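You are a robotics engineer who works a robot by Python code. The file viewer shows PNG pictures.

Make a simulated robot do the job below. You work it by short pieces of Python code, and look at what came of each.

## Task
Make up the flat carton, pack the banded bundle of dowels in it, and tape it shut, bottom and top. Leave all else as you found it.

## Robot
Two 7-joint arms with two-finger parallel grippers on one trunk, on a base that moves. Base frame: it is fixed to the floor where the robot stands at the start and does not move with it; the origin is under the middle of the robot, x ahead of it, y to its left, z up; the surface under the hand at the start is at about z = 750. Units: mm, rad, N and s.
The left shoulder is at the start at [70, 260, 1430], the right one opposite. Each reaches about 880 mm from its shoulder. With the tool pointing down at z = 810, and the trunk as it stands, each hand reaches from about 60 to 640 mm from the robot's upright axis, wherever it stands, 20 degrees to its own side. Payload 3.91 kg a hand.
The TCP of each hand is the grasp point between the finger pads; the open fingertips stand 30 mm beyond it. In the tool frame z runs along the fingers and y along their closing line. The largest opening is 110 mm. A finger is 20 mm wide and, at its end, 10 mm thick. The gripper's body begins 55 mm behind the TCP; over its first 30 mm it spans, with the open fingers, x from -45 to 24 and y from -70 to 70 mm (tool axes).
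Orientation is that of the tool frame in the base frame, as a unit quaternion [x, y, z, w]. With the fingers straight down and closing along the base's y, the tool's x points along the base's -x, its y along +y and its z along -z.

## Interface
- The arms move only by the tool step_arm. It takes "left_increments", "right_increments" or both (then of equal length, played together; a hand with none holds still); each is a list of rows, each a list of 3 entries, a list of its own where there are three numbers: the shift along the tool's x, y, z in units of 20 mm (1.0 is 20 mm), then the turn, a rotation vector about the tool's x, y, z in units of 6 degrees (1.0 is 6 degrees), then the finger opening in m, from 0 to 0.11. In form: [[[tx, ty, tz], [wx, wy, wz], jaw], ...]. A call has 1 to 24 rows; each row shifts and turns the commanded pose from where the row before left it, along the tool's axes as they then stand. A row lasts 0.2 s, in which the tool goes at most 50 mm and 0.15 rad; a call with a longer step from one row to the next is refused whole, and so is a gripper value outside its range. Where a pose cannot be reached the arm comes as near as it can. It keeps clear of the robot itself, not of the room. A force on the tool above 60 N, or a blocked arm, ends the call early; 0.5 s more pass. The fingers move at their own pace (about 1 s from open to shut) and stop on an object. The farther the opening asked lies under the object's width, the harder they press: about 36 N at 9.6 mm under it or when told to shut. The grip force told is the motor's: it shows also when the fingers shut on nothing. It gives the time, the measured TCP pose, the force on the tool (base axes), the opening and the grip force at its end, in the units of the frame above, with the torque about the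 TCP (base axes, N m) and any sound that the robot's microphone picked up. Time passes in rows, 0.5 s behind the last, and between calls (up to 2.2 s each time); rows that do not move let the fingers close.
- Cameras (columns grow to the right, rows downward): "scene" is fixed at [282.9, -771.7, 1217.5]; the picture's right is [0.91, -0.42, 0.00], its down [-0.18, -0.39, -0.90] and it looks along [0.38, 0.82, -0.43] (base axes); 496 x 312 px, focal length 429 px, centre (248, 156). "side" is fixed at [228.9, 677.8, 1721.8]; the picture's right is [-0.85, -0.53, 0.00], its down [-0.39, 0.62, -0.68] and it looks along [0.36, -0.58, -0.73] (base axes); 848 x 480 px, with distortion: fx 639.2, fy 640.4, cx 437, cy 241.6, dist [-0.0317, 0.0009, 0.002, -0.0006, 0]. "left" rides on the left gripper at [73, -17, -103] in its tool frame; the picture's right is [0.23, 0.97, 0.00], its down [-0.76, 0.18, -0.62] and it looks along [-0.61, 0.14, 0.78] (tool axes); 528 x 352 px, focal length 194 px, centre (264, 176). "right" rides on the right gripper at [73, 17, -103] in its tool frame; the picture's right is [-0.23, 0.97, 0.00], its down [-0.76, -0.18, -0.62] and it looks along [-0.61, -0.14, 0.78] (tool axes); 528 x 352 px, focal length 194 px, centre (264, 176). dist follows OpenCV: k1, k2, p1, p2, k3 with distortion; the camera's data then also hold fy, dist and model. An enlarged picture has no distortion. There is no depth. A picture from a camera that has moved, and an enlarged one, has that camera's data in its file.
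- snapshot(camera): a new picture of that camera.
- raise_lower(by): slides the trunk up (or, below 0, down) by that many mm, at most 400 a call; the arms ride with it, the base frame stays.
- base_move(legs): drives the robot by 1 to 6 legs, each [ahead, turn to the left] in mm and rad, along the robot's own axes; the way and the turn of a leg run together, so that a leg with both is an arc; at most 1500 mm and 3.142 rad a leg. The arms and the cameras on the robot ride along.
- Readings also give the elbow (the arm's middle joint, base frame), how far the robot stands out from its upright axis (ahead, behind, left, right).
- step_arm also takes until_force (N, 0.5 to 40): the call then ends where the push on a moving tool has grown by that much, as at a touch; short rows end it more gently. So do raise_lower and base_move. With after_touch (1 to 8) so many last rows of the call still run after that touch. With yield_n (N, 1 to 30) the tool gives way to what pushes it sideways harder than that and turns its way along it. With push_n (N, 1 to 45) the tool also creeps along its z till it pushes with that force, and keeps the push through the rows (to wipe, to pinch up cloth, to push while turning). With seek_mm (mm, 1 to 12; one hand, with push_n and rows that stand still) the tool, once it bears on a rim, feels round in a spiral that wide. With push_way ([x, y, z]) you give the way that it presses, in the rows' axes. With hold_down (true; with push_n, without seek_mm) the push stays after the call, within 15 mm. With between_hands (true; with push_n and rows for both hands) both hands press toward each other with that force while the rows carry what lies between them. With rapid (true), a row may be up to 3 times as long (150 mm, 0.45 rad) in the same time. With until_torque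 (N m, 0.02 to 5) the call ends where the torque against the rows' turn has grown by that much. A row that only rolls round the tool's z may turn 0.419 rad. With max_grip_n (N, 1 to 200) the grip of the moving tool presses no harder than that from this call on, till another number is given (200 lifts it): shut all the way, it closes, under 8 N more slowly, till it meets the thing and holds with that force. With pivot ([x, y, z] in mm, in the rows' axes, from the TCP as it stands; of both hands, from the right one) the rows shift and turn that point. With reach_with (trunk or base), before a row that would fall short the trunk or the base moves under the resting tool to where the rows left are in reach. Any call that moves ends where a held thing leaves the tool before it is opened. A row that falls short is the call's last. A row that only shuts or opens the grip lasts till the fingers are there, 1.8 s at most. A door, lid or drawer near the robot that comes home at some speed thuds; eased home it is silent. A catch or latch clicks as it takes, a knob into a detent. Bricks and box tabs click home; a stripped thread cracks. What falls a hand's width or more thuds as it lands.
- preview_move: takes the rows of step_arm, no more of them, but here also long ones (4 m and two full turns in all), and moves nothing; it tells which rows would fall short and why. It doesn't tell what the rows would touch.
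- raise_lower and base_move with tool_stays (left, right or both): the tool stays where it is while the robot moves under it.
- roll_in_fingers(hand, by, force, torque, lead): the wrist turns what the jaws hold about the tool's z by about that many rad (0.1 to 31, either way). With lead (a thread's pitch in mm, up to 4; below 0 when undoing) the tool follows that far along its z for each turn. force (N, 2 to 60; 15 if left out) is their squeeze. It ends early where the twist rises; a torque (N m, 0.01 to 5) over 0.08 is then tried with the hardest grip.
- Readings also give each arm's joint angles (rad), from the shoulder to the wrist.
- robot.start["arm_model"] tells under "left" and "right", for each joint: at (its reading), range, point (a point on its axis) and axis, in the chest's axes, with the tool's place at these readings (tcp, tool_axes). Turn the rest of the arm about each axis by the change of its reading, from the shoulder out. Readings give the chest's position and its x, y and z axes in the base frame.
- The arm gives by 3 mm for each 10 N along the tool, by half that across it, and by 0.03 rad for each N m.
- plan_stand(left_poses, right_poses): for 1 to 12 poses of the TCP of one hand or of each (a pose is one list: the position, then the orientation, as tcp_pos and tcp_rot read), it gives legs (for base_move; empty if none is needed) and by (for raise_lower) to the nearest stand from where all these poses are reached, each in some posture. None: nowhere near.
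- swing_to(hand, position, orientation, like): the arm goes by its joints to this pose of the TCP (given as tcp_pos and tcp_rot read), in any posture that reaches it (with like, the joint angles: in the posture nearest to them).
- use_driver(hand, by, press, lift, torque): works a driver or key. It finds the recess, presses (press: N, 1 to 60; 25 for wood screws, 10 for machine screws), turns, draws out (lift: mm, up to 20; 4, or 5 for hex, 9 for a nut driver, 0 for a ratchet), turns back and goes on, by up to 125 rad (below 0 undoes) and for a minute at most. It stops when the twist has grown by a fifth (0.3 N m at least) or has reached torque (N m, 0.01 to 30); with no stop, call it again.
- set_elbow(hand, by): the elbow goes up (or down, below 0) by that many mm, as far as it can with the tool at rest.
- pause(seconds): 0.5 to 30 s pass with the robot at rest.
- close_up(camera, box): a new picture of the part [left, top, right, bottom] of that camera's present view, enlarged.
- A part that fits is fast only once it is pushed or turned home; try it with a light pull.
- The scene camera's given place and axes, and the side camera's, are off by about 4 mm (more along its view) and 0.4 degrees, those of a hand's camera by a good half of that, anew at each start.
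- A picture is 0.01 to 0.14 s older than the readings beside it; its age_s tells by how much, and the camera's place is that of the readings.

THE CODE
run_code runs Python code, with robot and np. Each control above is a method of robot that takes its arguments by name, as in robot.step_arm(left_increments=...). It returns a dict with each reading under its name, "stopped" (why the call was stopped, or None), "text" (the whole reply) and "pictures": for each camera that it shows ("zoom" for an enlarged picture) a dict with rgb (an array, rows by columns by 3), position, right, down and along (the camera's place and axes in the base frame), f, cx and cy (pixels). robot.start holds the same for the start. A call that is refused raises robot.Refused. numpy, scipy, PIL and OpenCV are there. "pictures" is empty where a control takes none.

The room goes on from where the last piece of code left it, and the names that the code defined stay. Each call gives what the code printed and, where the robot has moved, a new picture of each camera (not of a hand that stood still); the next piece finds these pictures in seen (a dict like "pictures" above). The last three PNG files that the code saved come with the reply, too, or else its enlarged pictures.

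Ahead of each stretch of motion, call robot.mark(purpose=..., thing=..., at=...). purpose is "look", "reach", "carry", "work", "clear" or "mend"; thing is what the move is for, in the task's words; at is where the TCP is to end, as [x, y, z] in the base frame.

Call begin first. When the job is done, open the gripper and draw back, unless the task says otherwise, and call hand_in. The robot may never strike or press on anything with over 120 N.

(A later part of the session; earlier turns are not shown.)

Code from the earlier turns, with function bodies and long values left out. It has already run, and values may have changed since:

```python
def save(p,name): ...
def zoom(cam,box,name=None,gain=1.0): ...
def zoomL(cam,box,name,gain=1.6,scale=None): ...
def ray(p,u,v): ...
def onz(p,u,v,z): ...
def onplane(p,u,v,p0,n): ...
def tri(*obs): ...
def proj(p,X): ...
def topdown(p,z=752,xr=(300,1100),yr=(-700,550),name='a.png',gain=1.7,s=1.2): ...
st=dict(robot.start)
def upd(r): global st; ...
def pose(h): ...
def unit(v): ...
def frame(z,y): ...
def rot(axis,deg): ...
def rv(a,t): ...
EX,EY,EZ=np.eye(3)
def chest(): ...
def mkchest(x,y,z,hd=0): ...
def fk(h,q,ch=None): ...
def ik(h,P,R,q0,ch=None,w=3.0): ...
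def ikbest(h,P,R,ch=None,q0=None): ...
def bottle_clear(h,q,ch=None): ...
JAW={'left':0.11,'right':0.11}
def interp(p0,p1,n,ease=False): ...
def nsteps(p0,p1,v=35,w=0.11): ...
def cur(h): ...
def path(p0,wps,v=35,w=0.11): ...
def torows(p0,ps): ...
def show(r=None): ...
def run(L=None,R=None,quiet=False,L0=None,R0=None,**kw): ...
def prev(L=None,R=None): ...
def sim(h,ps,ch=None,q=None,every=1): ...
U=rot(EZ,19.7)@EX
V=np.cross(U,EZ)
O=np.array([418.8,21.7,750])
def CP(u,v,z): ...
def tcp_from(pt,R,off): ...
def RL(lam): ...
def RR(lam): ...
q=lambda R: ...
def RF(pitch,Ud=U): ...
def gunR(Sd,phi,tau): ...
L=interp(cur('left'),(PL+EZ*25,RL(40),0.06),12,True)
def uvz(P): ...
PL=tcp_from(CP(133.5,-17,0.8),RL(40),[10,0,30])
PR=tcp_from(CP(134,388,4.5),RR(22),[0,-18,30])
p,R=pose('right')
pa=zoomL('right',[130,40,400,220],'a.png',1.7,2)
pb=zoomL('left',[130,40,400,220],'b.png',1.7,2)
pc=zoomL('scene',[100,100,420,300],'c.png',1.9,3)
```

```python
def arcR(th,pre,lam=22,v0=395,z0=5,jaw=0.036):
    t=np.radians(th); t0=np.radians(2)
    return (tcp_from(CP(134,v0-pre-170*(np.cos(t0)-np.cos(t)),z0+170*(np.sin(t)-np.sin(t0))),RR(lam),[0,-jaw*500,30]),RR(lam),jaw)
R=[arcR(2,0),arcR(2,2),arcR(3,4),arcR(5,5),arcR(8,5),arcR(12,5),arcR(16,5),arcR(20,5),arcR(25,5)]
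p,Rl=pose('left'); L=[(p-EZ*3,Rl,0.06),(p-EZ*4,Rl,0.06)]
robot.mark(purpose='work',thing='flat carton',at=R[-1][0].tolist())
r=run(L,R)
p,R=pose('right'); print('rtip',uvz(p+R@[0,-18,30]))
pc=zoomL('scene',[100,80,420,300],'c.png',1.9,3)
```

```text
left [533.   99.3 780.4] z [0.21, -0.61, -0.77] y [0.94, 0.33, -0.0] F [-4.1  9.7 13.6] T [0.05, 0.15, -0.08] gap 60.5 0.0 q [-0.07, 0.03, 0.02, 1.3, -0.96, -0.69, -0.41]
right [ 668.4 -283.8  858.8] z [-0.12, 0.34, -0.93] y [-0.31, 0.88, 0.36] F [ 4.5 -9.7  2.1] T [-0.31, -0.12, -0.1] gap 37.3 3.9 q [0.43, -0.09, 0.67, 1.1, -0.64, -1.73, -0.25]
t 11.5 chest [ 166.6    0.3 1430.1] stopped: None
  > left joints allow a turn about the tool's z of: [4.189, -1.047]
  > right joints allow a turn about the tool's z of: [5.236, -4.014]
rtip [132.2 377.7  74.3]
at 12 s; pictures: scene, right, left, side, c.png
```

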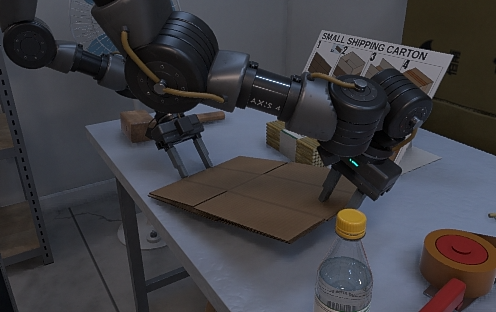

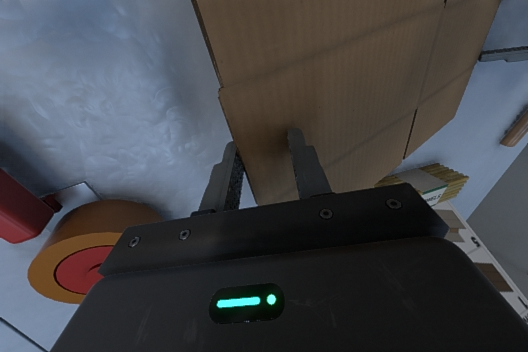

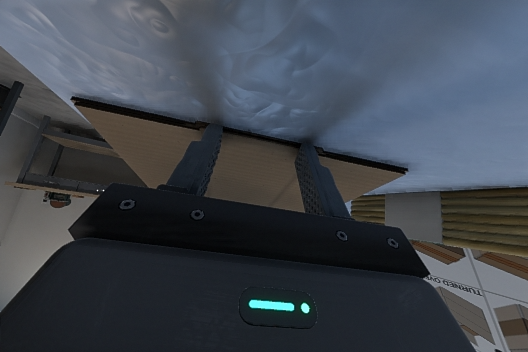

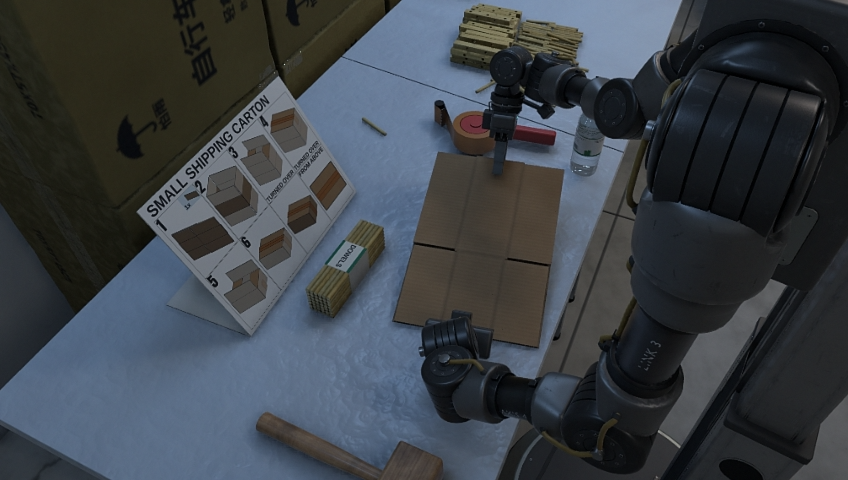

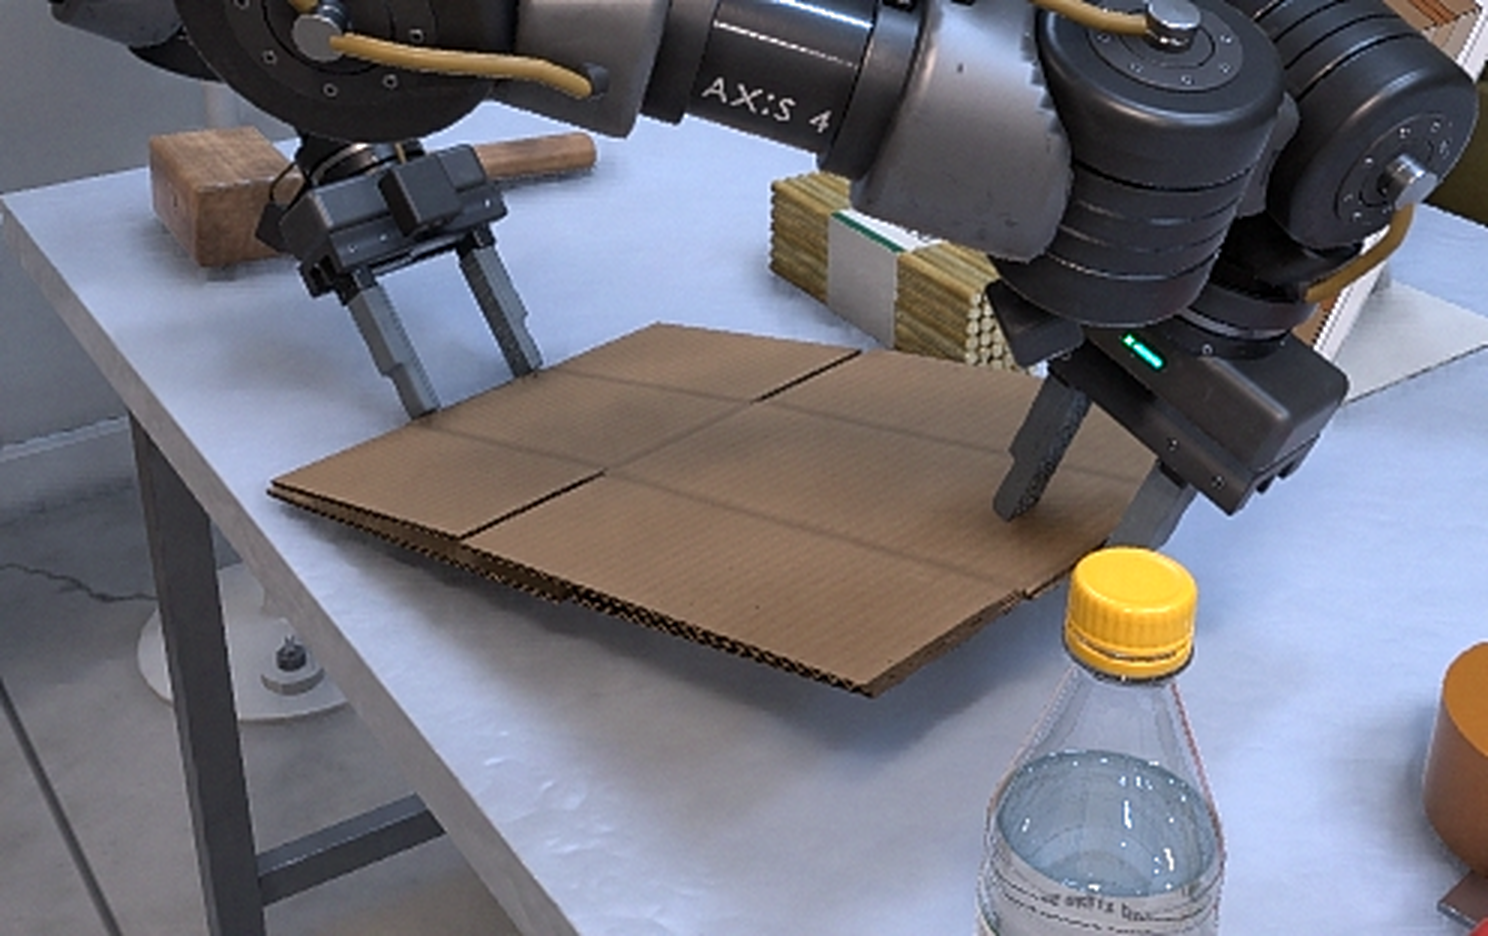

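```python
for n,(u,v) in dict(Atop=(273,481),Abot=(266,493),B=(461,540),D=(562,598),C=(868,688)).items(): print(n,uvz(onplane(pc,u,v,O,U)))
pb=zoomL('left',[150,80,380,200],'b.png',1.9,2)
pa=zoomL('scene',[140,150,240,230],'a.png',2.2,3)
```

```text
Atop [ 0.   0.9 11.9]
Abot [-0.  -7.3  1.5]
B [  0.  154.   46.8]
D [ -0.  220.7  49.2]
C [ -0.  381.5  90.4]
at 12 s; pictures: b.png, a.png
```

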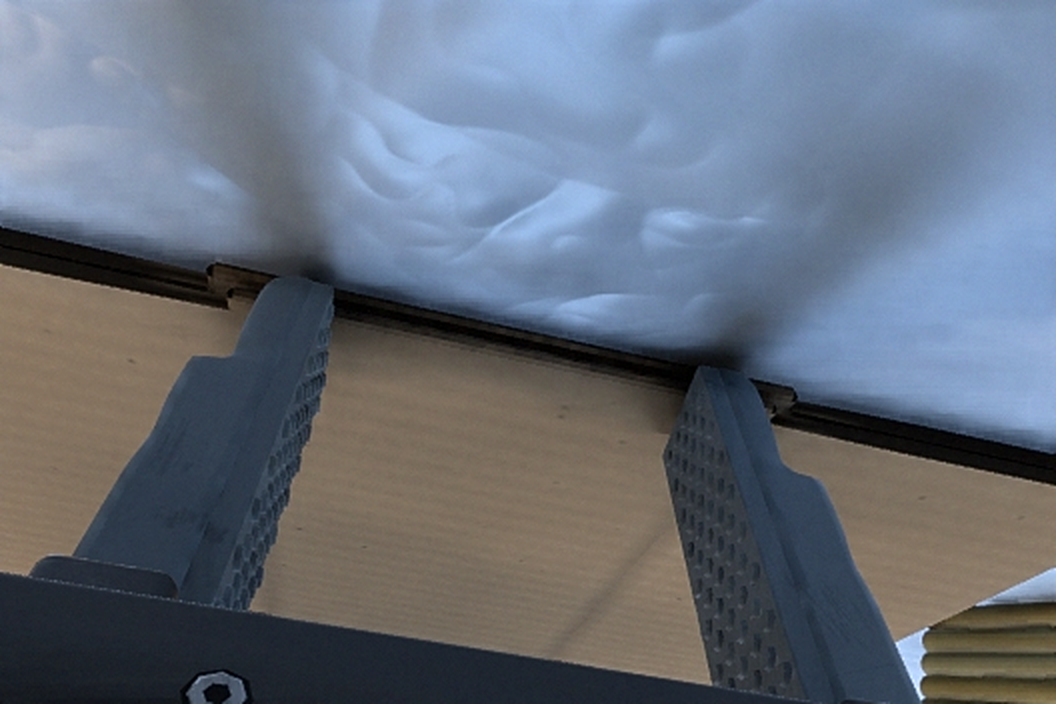

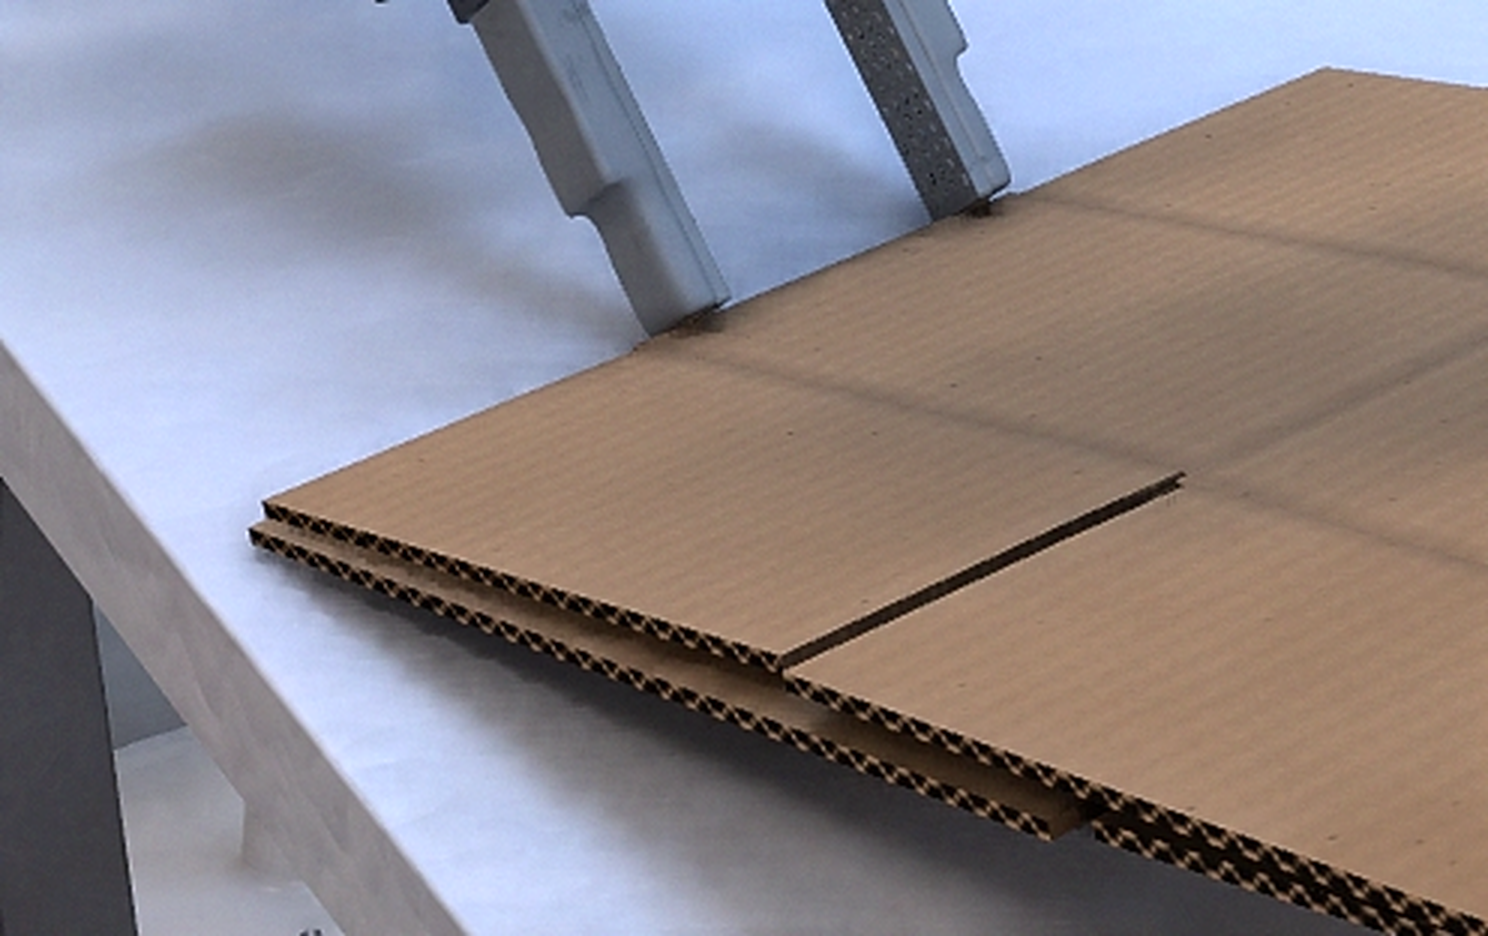

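```python
def rel(h,*ds):
    p,R=pose(h); return [(p+np.array(d,float),R,JAW[h]) for d in ds]
for i in range(4):
    r=run(rel('left',V*1.5-EZ*1.0),rel('right',-V*2.0),quiet=True)
    Fl,Fr=np.array(st['left_force']),np.array(st['right_force'])
    p,R=pose('right'); pl,Rl=pose('left')
    print(i,'FL',Fl,'FR',Fr,'sq %.1f'%(Fr@V),'rtip',uvz(p+R@[0,-18,30]),'ltip',uvz(pl+Rl@[10,0,30]),st['right_finger_gap'])
    if Fr@V<10: break
pc=zoomL('scene',[100,80,420,300],'c.png',1.9,3)
```

```text
0 FL [-6.4 11.9 17.4] FR [ 4.1 -9.5  1.4] sq 10.3 rtip [132.5 377.8  74.5] ltip [133.7 -22.9   1.1] 37.3
1 FL [-6.1 14.8 20.3] FR [  4.2 -11.9   1.8] sq 12.6 rtip [133.  375.3  75.5] ltip [133.8 -22.7   1. ] 37.7
2 FL [-8.1 16.6 21.1] FR [  5.9 -15.6   3.5] sq 16.7 rtip [132.8 374.9  75.9] ltip [133.8 -22.7   0.9] 38.2
3 FL [-7.9 21.4 24.6] FR [  7.5 -17.9   3.8] sq 19.4 rtip [133.4 374.9  75.8] ltip [133.8 -22.6   0.9] 38.4
at 13 s; pictures: scene, right, side, c.png
```

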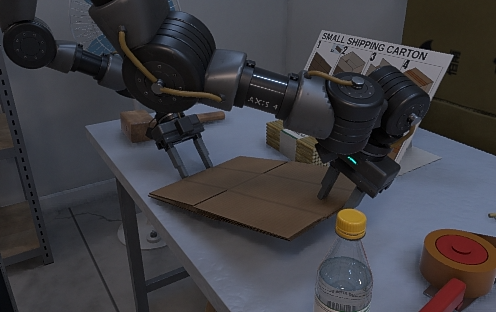

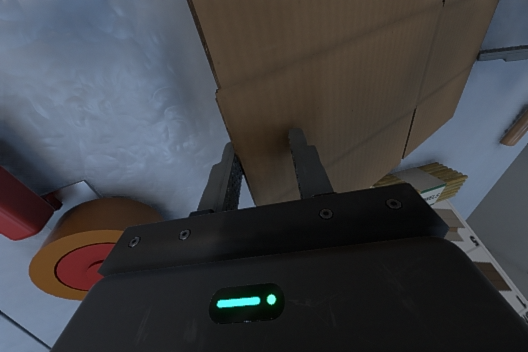

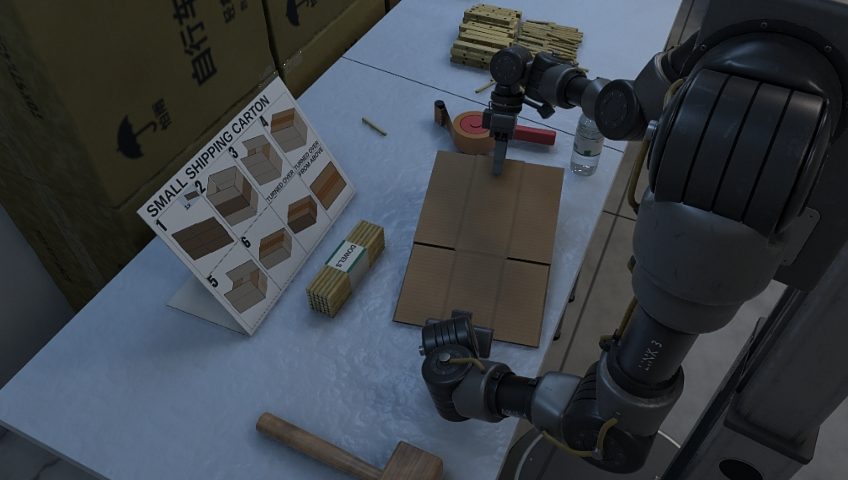

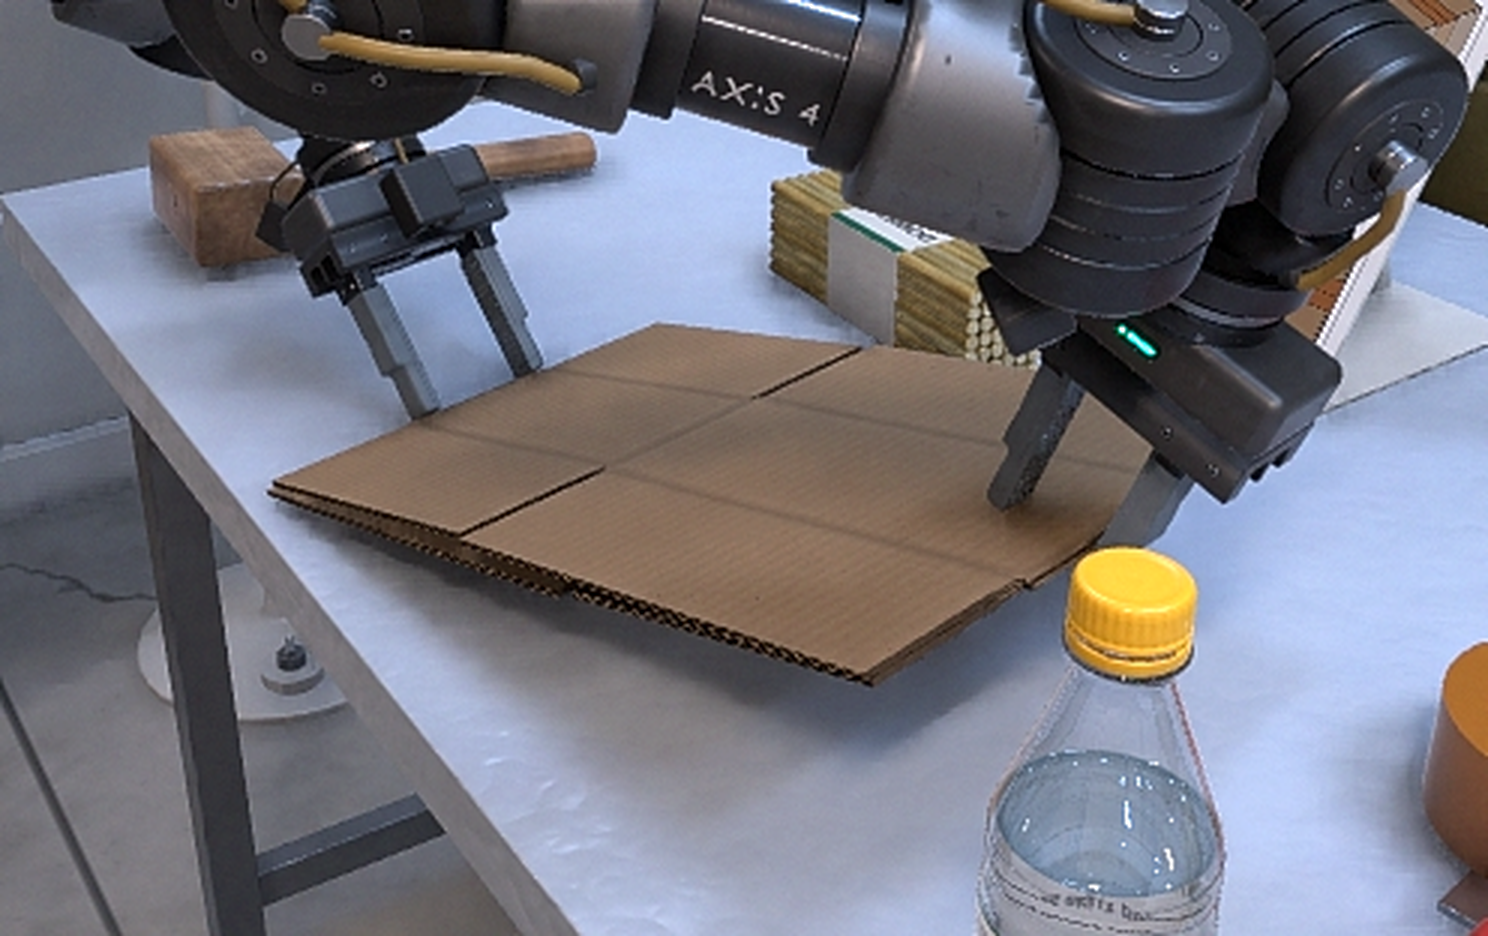

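```python
print('A end',uvz(onz(pb,214,263,750)),uvz(onz(pb,795,388,750)))
PL=tcp_from(CP(134,-24,2.0),RL(-2),[-10,0,30])
robot.mark(purpose='mend',thing='flat carton',at=PL.tolist())
r=run(rel('left',-V*3+EZ*1,-V*5+EZ*2,-V*5+EZ*2,-V*5+EZ*2,-V*6+EZ*3,-V*10+EZ*8,-V*16+EZ*14),
      rel('right',V*4,V*6,V*9.8-EZ*23,V*12.3-EZ*46,V*13.3-EZ*65,V*17-EZ*66,V*17-EZ*66))
r=run(L=path(cur('left'),[(PL+EZ*2,RL(-2),0.06)]))
p,R=pose('right'); pl,Rl=pose('left'); print('rtip',uvz(p+R@[0,-18,30]),'ltip',uvz(pl+Rl@[-10,0,30]))
pb=zoomL('left',[150,80,380,200],'b.png',1.9,2)
pa=zoomL('right',[150,80,380,200],'a.png',1.9,2)
pc=zoomL('scene',[140,150,240,230],'c.png',2.2,3)
```

```text
A end [ 79.8 -15.    0. ] [182.3 -14.    0. ]
left [529.6 105.1 787.4] z [0.22, -0.61, -0.76] y [0.94, 0.34, -0.0] F [-0.4 -0.1  0.7] T [0.01, -0.01, 0.0] gap 60.5 0.2 q [-0.08, 0.04, 0.02, 1.34, -0.98, -0.7, -0.38]
right [ 672.8 -288.3  788.4] z [-0.13, 0.35, -0.93] y [-0.32, 0.87, 0.38] F [-0.1  0.1  0.3] T [-0.01, 0.02, -0.01] gap 36.3 0.0 q [0.48, 0.05, 0.51, 0.7, -0.51, -1.41, -0.31]
t 15.3 chest [ 167.7    0.3 1429.1] stopped: None
  > left joints allow a turn about the tool's z of: [4.189, -1.047]
  > right joints allow a turn about the tool's z of: [4.887, -3.316]
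left [535.4  95.2 787.3] z [-0.01, 0.04, -1.0] y [0.94, 0.34, 0.0] F [ 0.  -3.6  9.2] T [-0.16, 0.03, 0.01] gap 60.6 0.2 q [0.09, 0.04, -0.53, 1.37, -0.45, -1.44, -0.26]
right [ 671.3 -289.5  789.4] z [-0.13, 0.36, -0.93] y [-0.32, 0.87, 0.38] F [0.4 0.2 0. ] T [0.04, 0.0, 0.02] gap 36.3 0.2 q [0.48, 0.05, 0.51, 0.7, -0.51, -1.41, -0.31]
t 17.1 chest [ 167.3   -0.5 1428.9] stopped: None
  > left joints allow a turn about the tool's z of: [4.887, -2.443]
rtip [132.9 383.4   4.8] ltip [134.6 -21.    6.9]
at 17 s; pictures: scene, right, left, side, b.png, a.png, c.png
```

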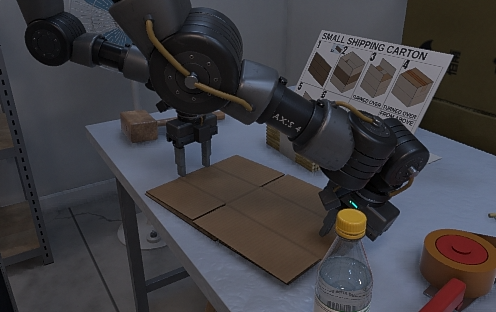

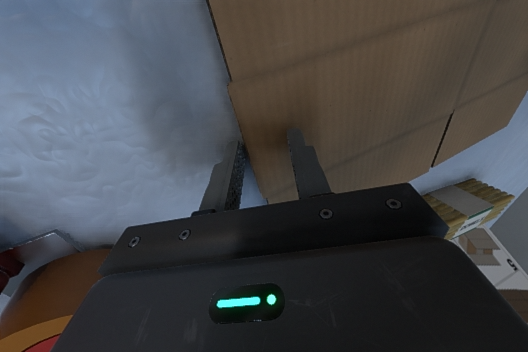

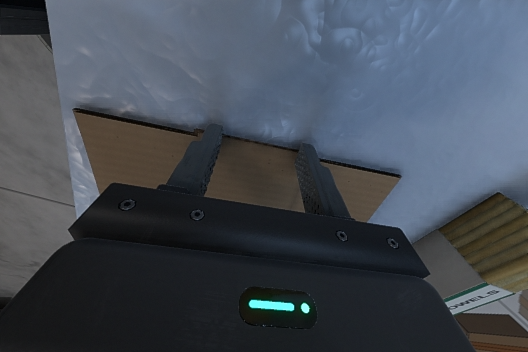

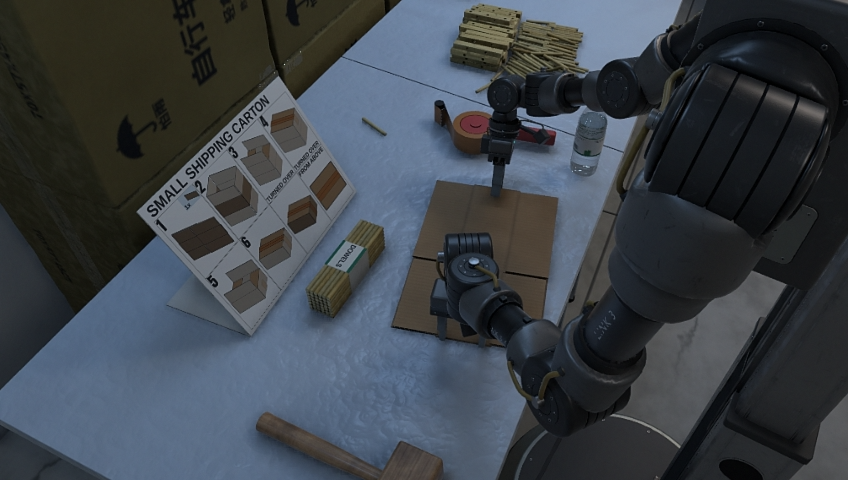

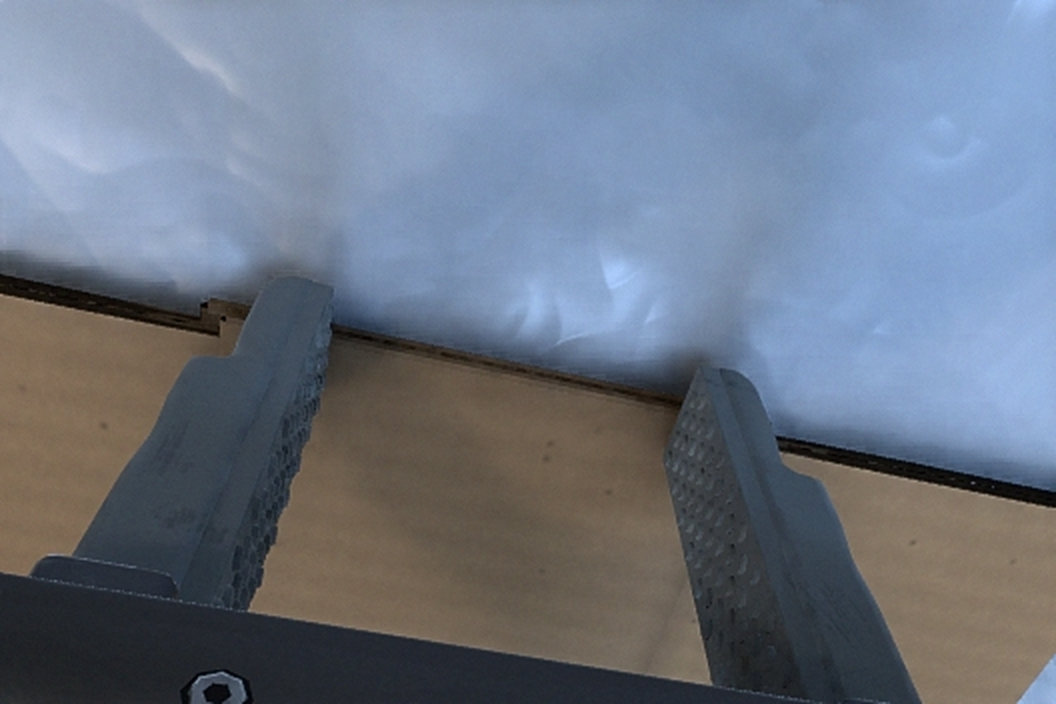

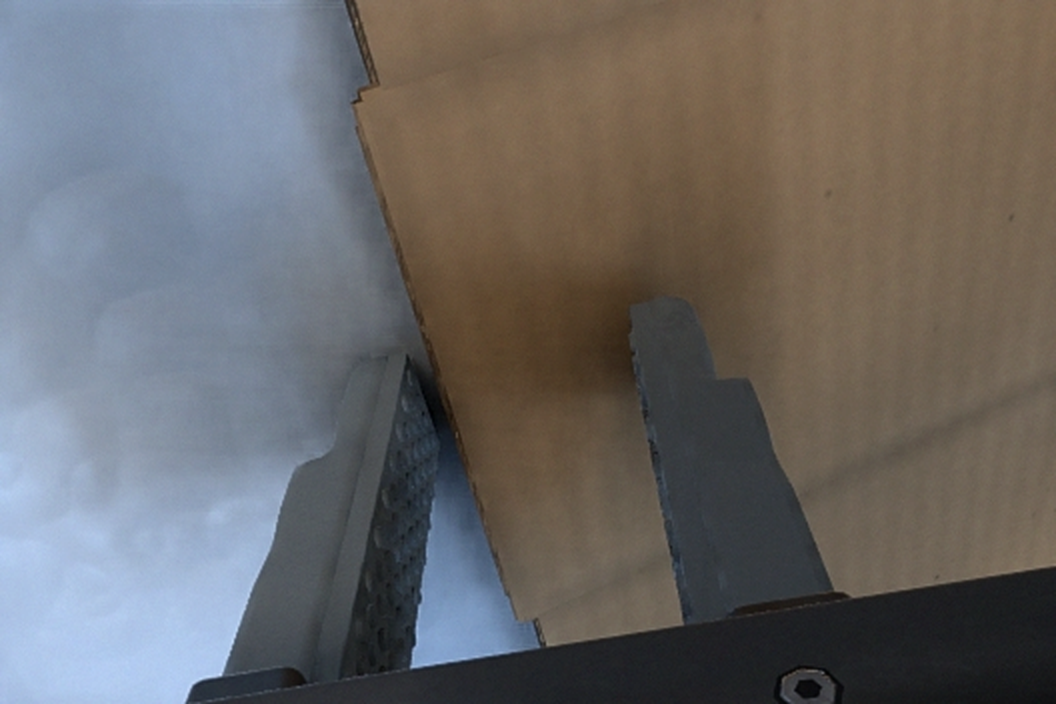

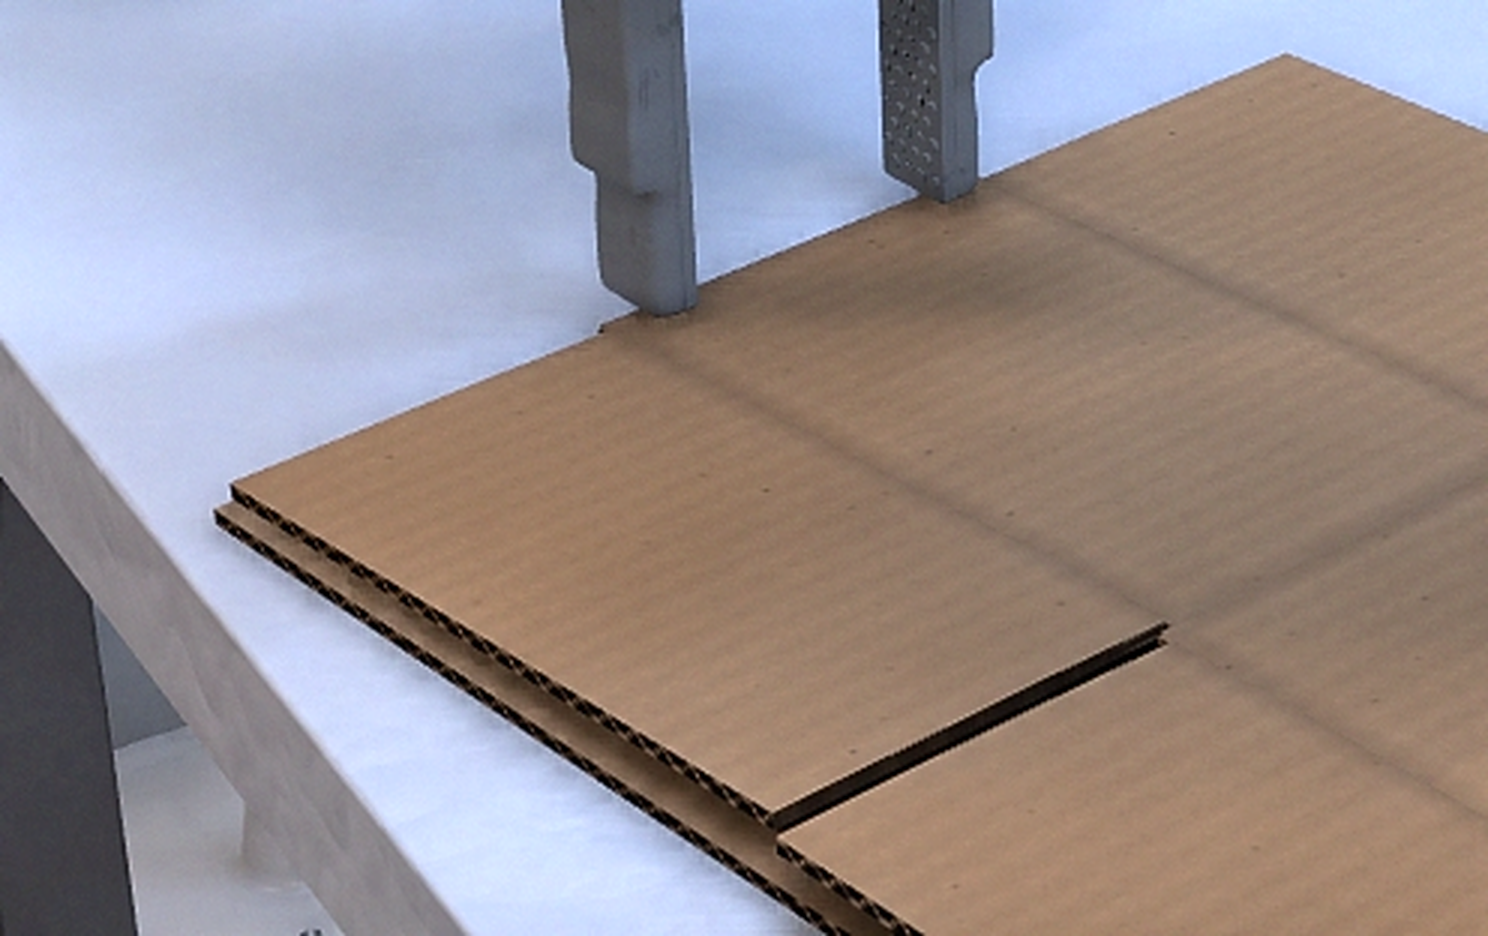

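```python
a=uvz(onz(pb,208,299,750)); print('A end',a,uvz(onz(pb,680,396,750)))
print('C end',uvz(onz(pa,355,104,762)),uvz(onz(pa,517,622,762)))
PL=tcp_from(CP(134,a[1]-7,-3),RL(-2),[-10,0,30])
robot.mark(purpose='mend',thing='flat carton',at=PL.tolist())
p,Rl=pose('left')
r=run(L=[(p+EZ*7+V*1.5,Rl,0.06),(PL+EZ*15+V*1.5,RL(-2),0.06)])
r=run(L=interp(cur('left'),(PL,RL(-2),0.06),4),until_force=4)
p,R=pose('right'); pl,Rl=pose('left'); print('rtip',uvz(p+R@[0,-18,30]),'ltip',uvz(pl+Rl@[-10,0,30]))
pb=zoomL('left',[150,80,380,200],'b.png',1.9,2)
pc=zoomL('scene',[140,150,240,230],'c.png',2.2,3)
```

```text
A end [ 81.6 -30.5   0. ] [164.2 -30.8   0. ]
C end [ 84.9 381.4  12. ] [183.4 382.2  12. ]
left [530.7 112.4 789.9] z [-0.01, 0.04, -1.0] y [0.94, 0.34, -0.0] F [0.8 0.3 0.7] T [0.01, -0.01, 0.02] gap 60.1 0.2 q [0.06, 0.06, -0.49, 1.42, -0.47, -1.45, -0.27]
right [ 671.6 -289.4  789.8] z [-0.13, 0.35, -0.93] y [-0.32, 0.87, 0.38] F [ 0.  -0.1  1.3] T [0.0, -0.01, -0.01] gap 36.3 0.0 q [0.48, 0.05, 0.51, 0.7, -0.51, -1.41, -0.31]
t 18.0 chest [ 166.5   -0.6 1430.7] stopped: None
  > left joints allow a turn about the tool's z of: [4.712, -2.793]
left [529.1 110.1 781.1] z [-0.01, 0.04, -1.0] y [0.94, 0.34, -0.0] F [ 0.  -0.6 -0.6] T [-0.02, -0.02, 0.01] gap 60.1 0.4 q [0.07, 0.07, -0.52, 1.38, -0.46, -1.42, -0.27]
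right [ 671.5 -289.8  789.6] z [-0.13, 0.35, -0.93] y [-0.32, 0.87, 0.38] F [-0.2 -0.3 -0.1] T [-0.01, 0.01, 0.0] gap 36.3 0.0 q [0.48, 0.05, 0.51, 0.7, -0.51, -1.41, -0.31]
t 19.5 chest [ 166.4   -0.9 1430.6] stopped: stopped in row 4 (left hand): the force on the tool changed by as much as was asked; the commanded pose now lies on the row's line, as far along as the tool got
  > left joints allow a turn about the tool's z of: [4.712, -2.618]
  > stopped in row 4 (left hand): the force on the tool changed by as much as was asked; the commanded pose now lies on the row's line, as far along as the tool got
rtip [132.9 383.8   5. ] ltip [133.6 -37.2   0.7]
at 19 s; pictures: scene, left, side, b.png, c.png
```

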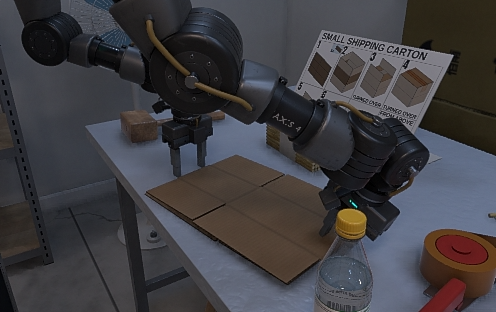

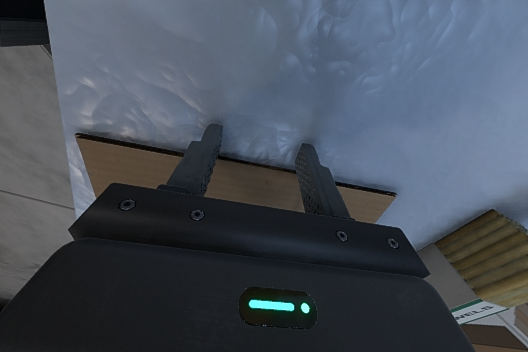

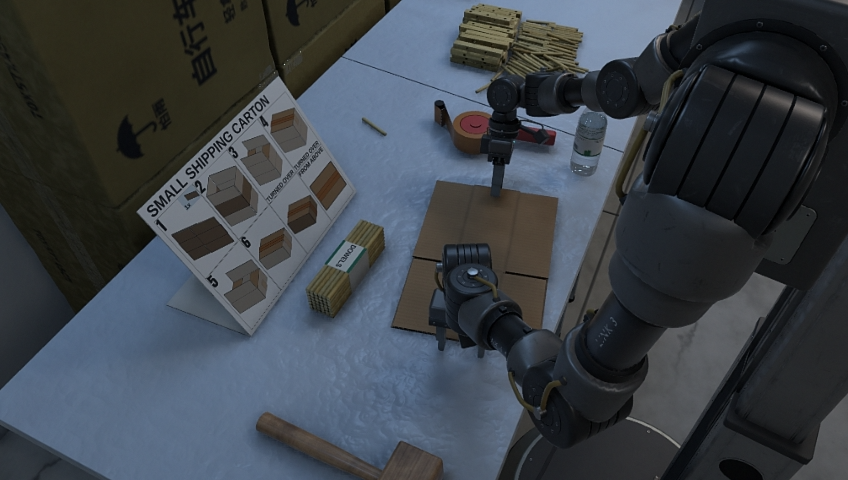

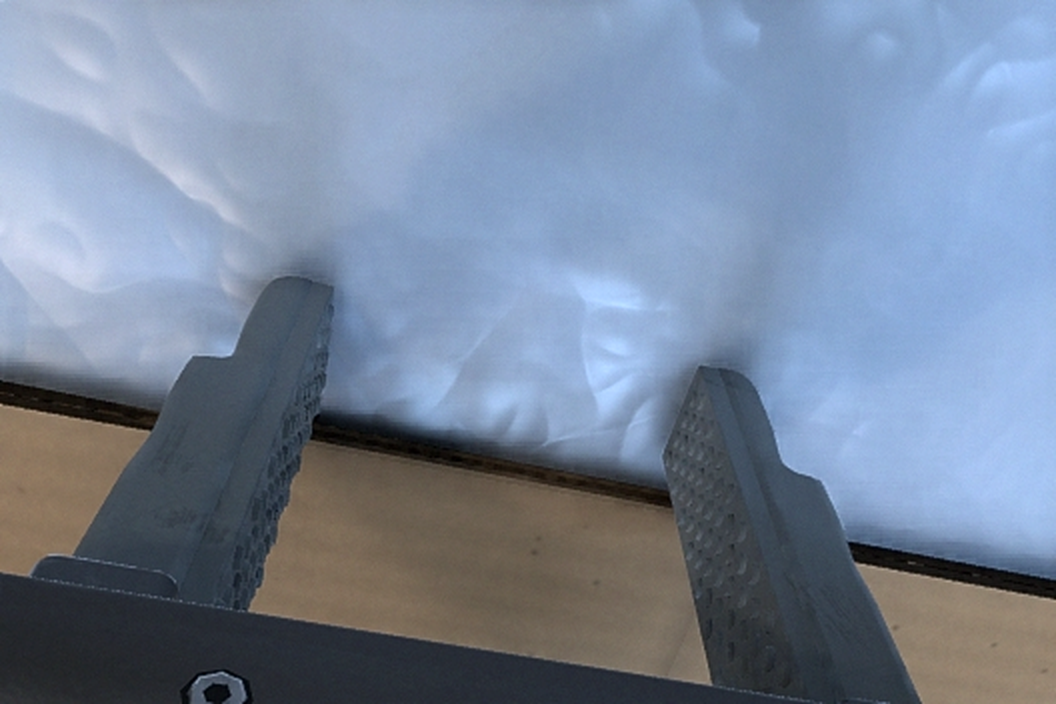

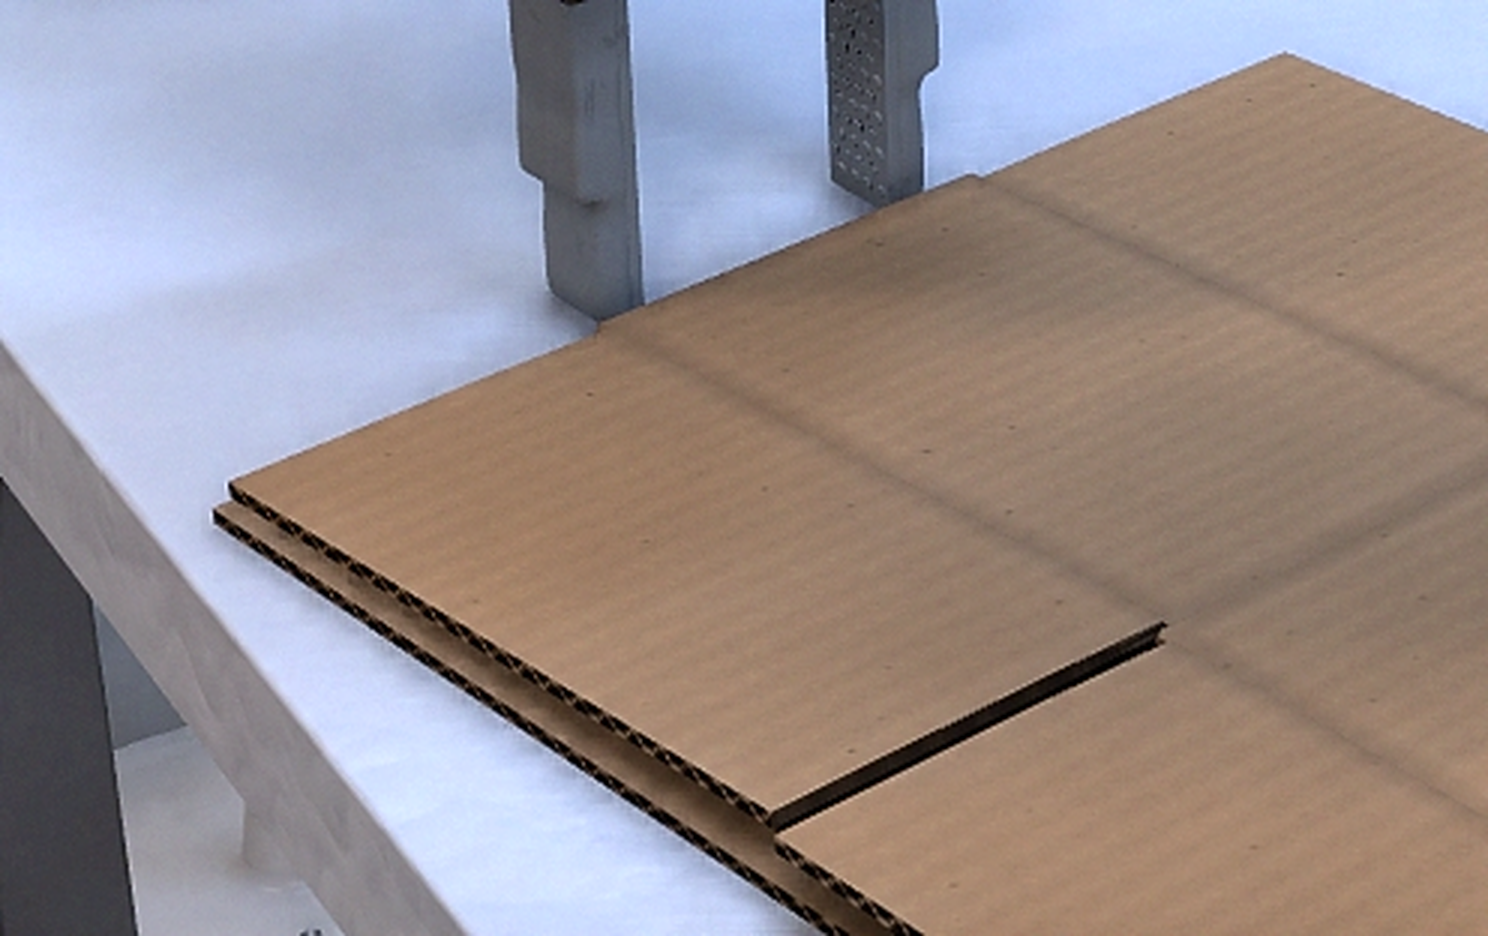

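```python
def tipR(v,z,lam=22,jaw=0.036,u=134): return (tcp_from(CP(u,v,z),RR(lam),[0,-jaw*500,30]),RR(lam),jaw)
def rigid(z,pre): return tipR(-38.5+np.sqrt(412.5**2-(z+1)**2)-3-pre,z)
R=[tipR(377,4.5),tipR(371,4.5),rigid(4.5,3),rigid(5,6),rigid(15,6),rigid(35,6),rigid(55,7),rigid(75,8),rigid(90,9),rigid(100,10)]
robot.mark(purpose='work',thing='flat carton',at=R[-1][0].tolist())
def stat():
    Fl,Fr=np.array(st['left_force']),np.array(st['right_force'])
    p,R=pose('right'); pl,Rl=pose('left')
    print('FL',uvz(O+Fl),'FR',uvz(O+Fr),'rtip',uvz(p+R@[0,-18,30]),'ltip',uvz(pl+Rl@[-10,0,30]),st['right_finger_gap']); return Fr@V
r=run(rel('left',-EZ*2,-EZ*4),R,quiet=True); f=stat()
pb=zoomL('left',[150,80,380,200],'b.png',1.9,2)
pc=zoomL('scene',[100,80,420,300],'c.png',1.9,3)
```

```text
FL [-0.2 -4.6 10.4] FR [0.3 3.3 0.2] rtip [132.7 347.7 100. ] ltip [133.8 -39.3  -0.2] 36.7
at 22 s; pictures: scene, right, side, b.png, c.png
```

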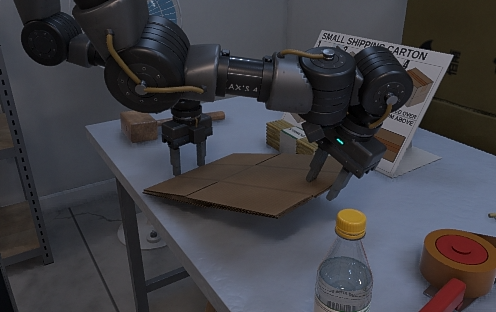

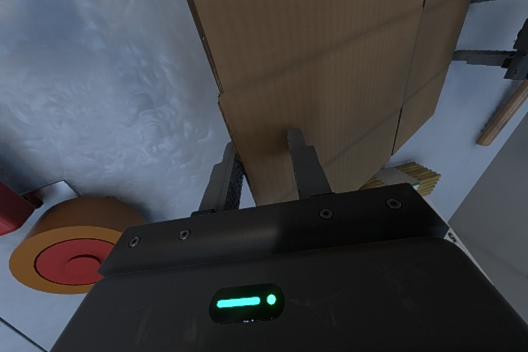

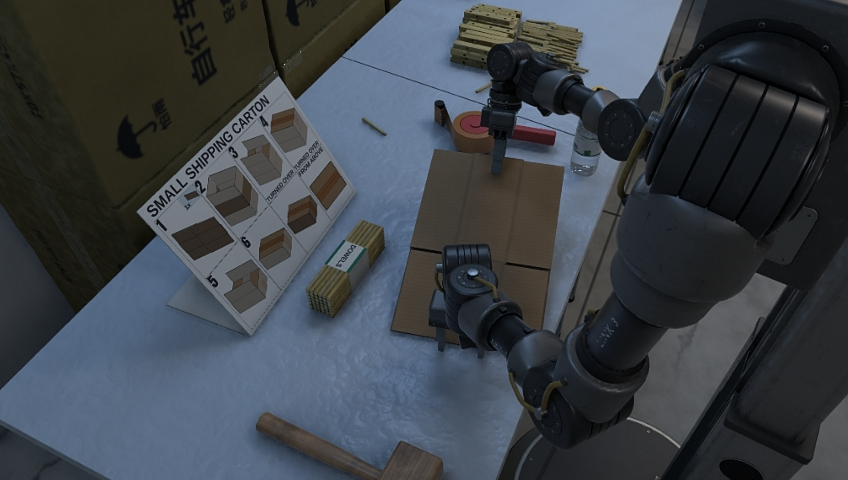

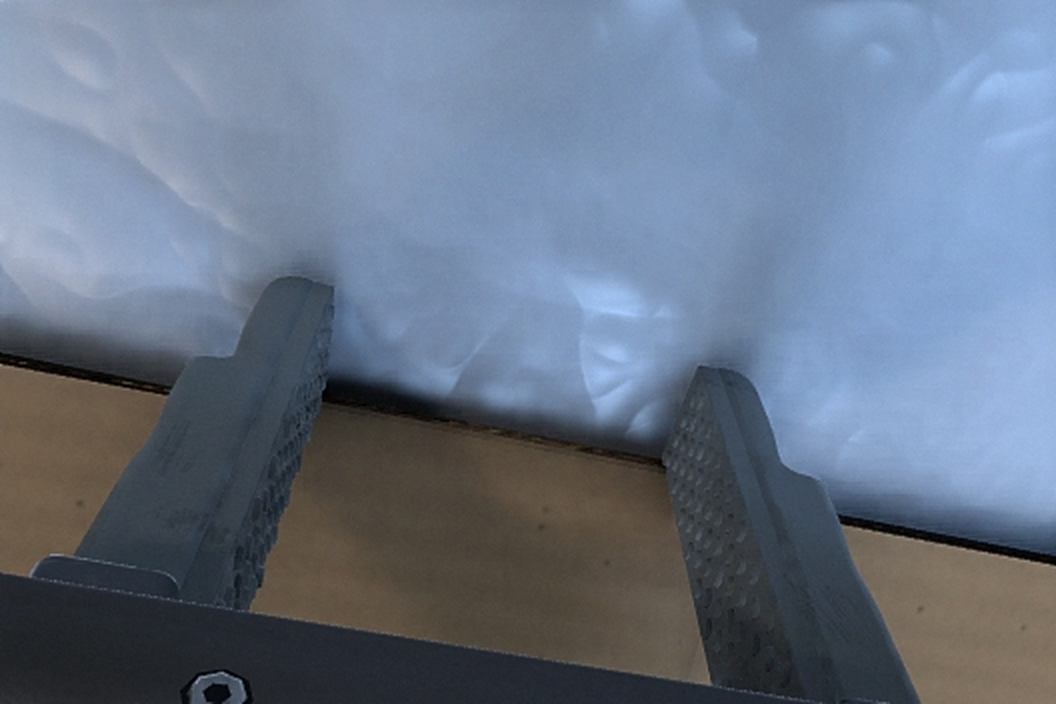

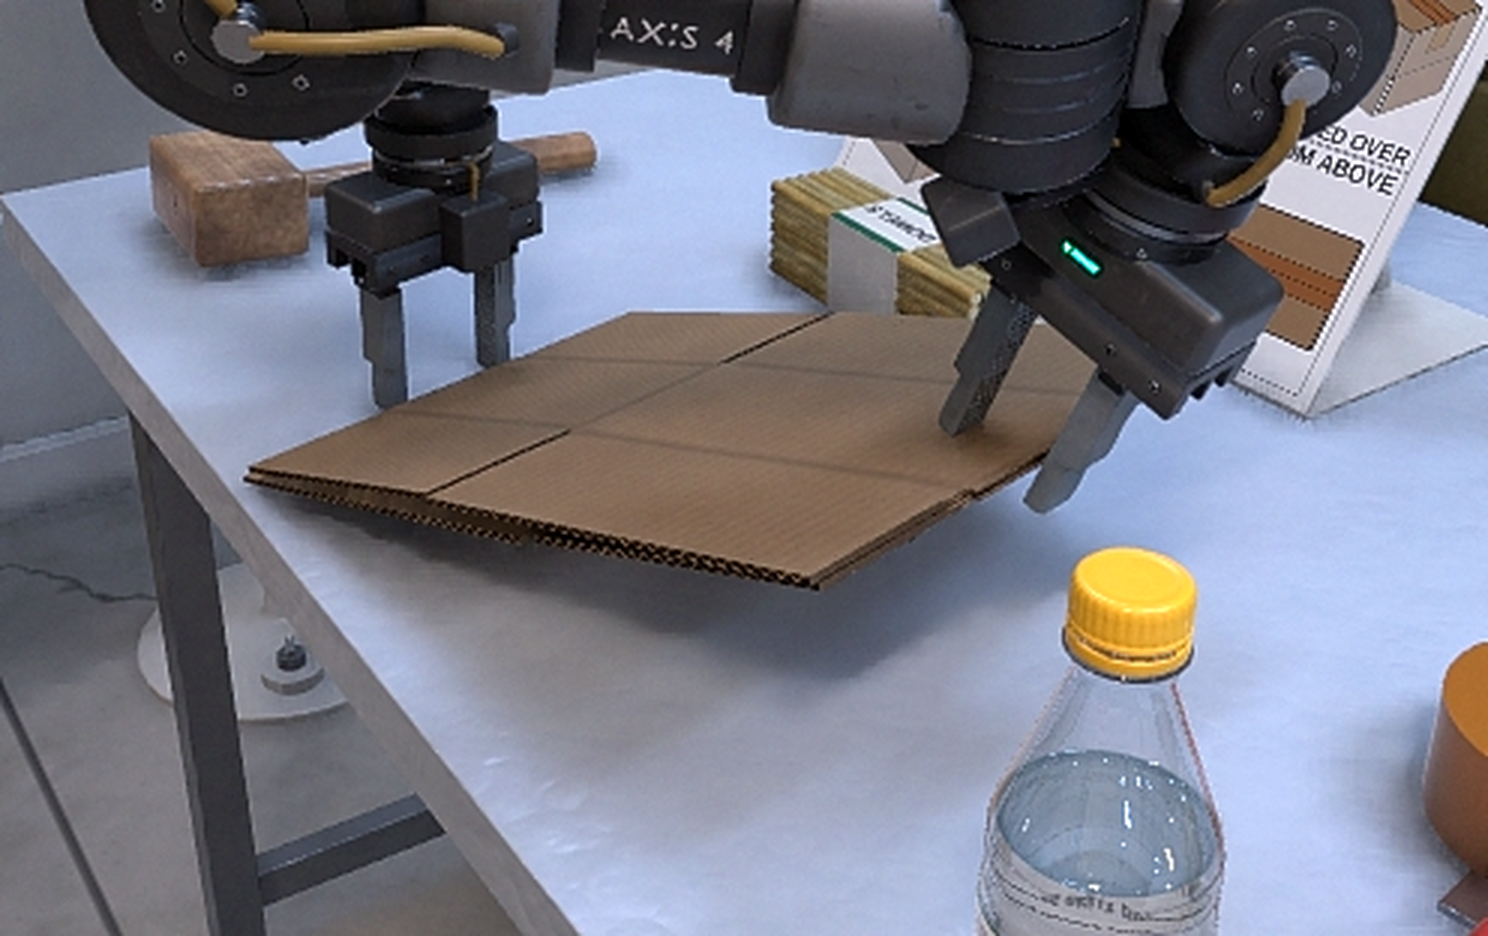

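```python
pa=zoomL('right',[180,80,360,215],'a.png',1.9,2)
pc=zoomL('scene',[285,150,375,210],'c.png',2.2,3)
p,R=pose('right')
for off in ([10,-18.3,30],[10,-18.3,20],[10,-18.3,10],[10,18.3,30]): print(off,proj(pc,p+R@off),proj(pa,p+R@off))
```

```text
[10, -18.3, 30] [624.3 729.6] [364.2 301.5]
[10, -18.3, 20] [659.4 667.1] [356.7 335.7]
[10, -18.3, 10] [695.1 603.5] [348.4 373.9]
[10, 18.3, 30] [381.1 506.7] [614.1 247.8]
at 22 s; pictures: a.png, c.png
```

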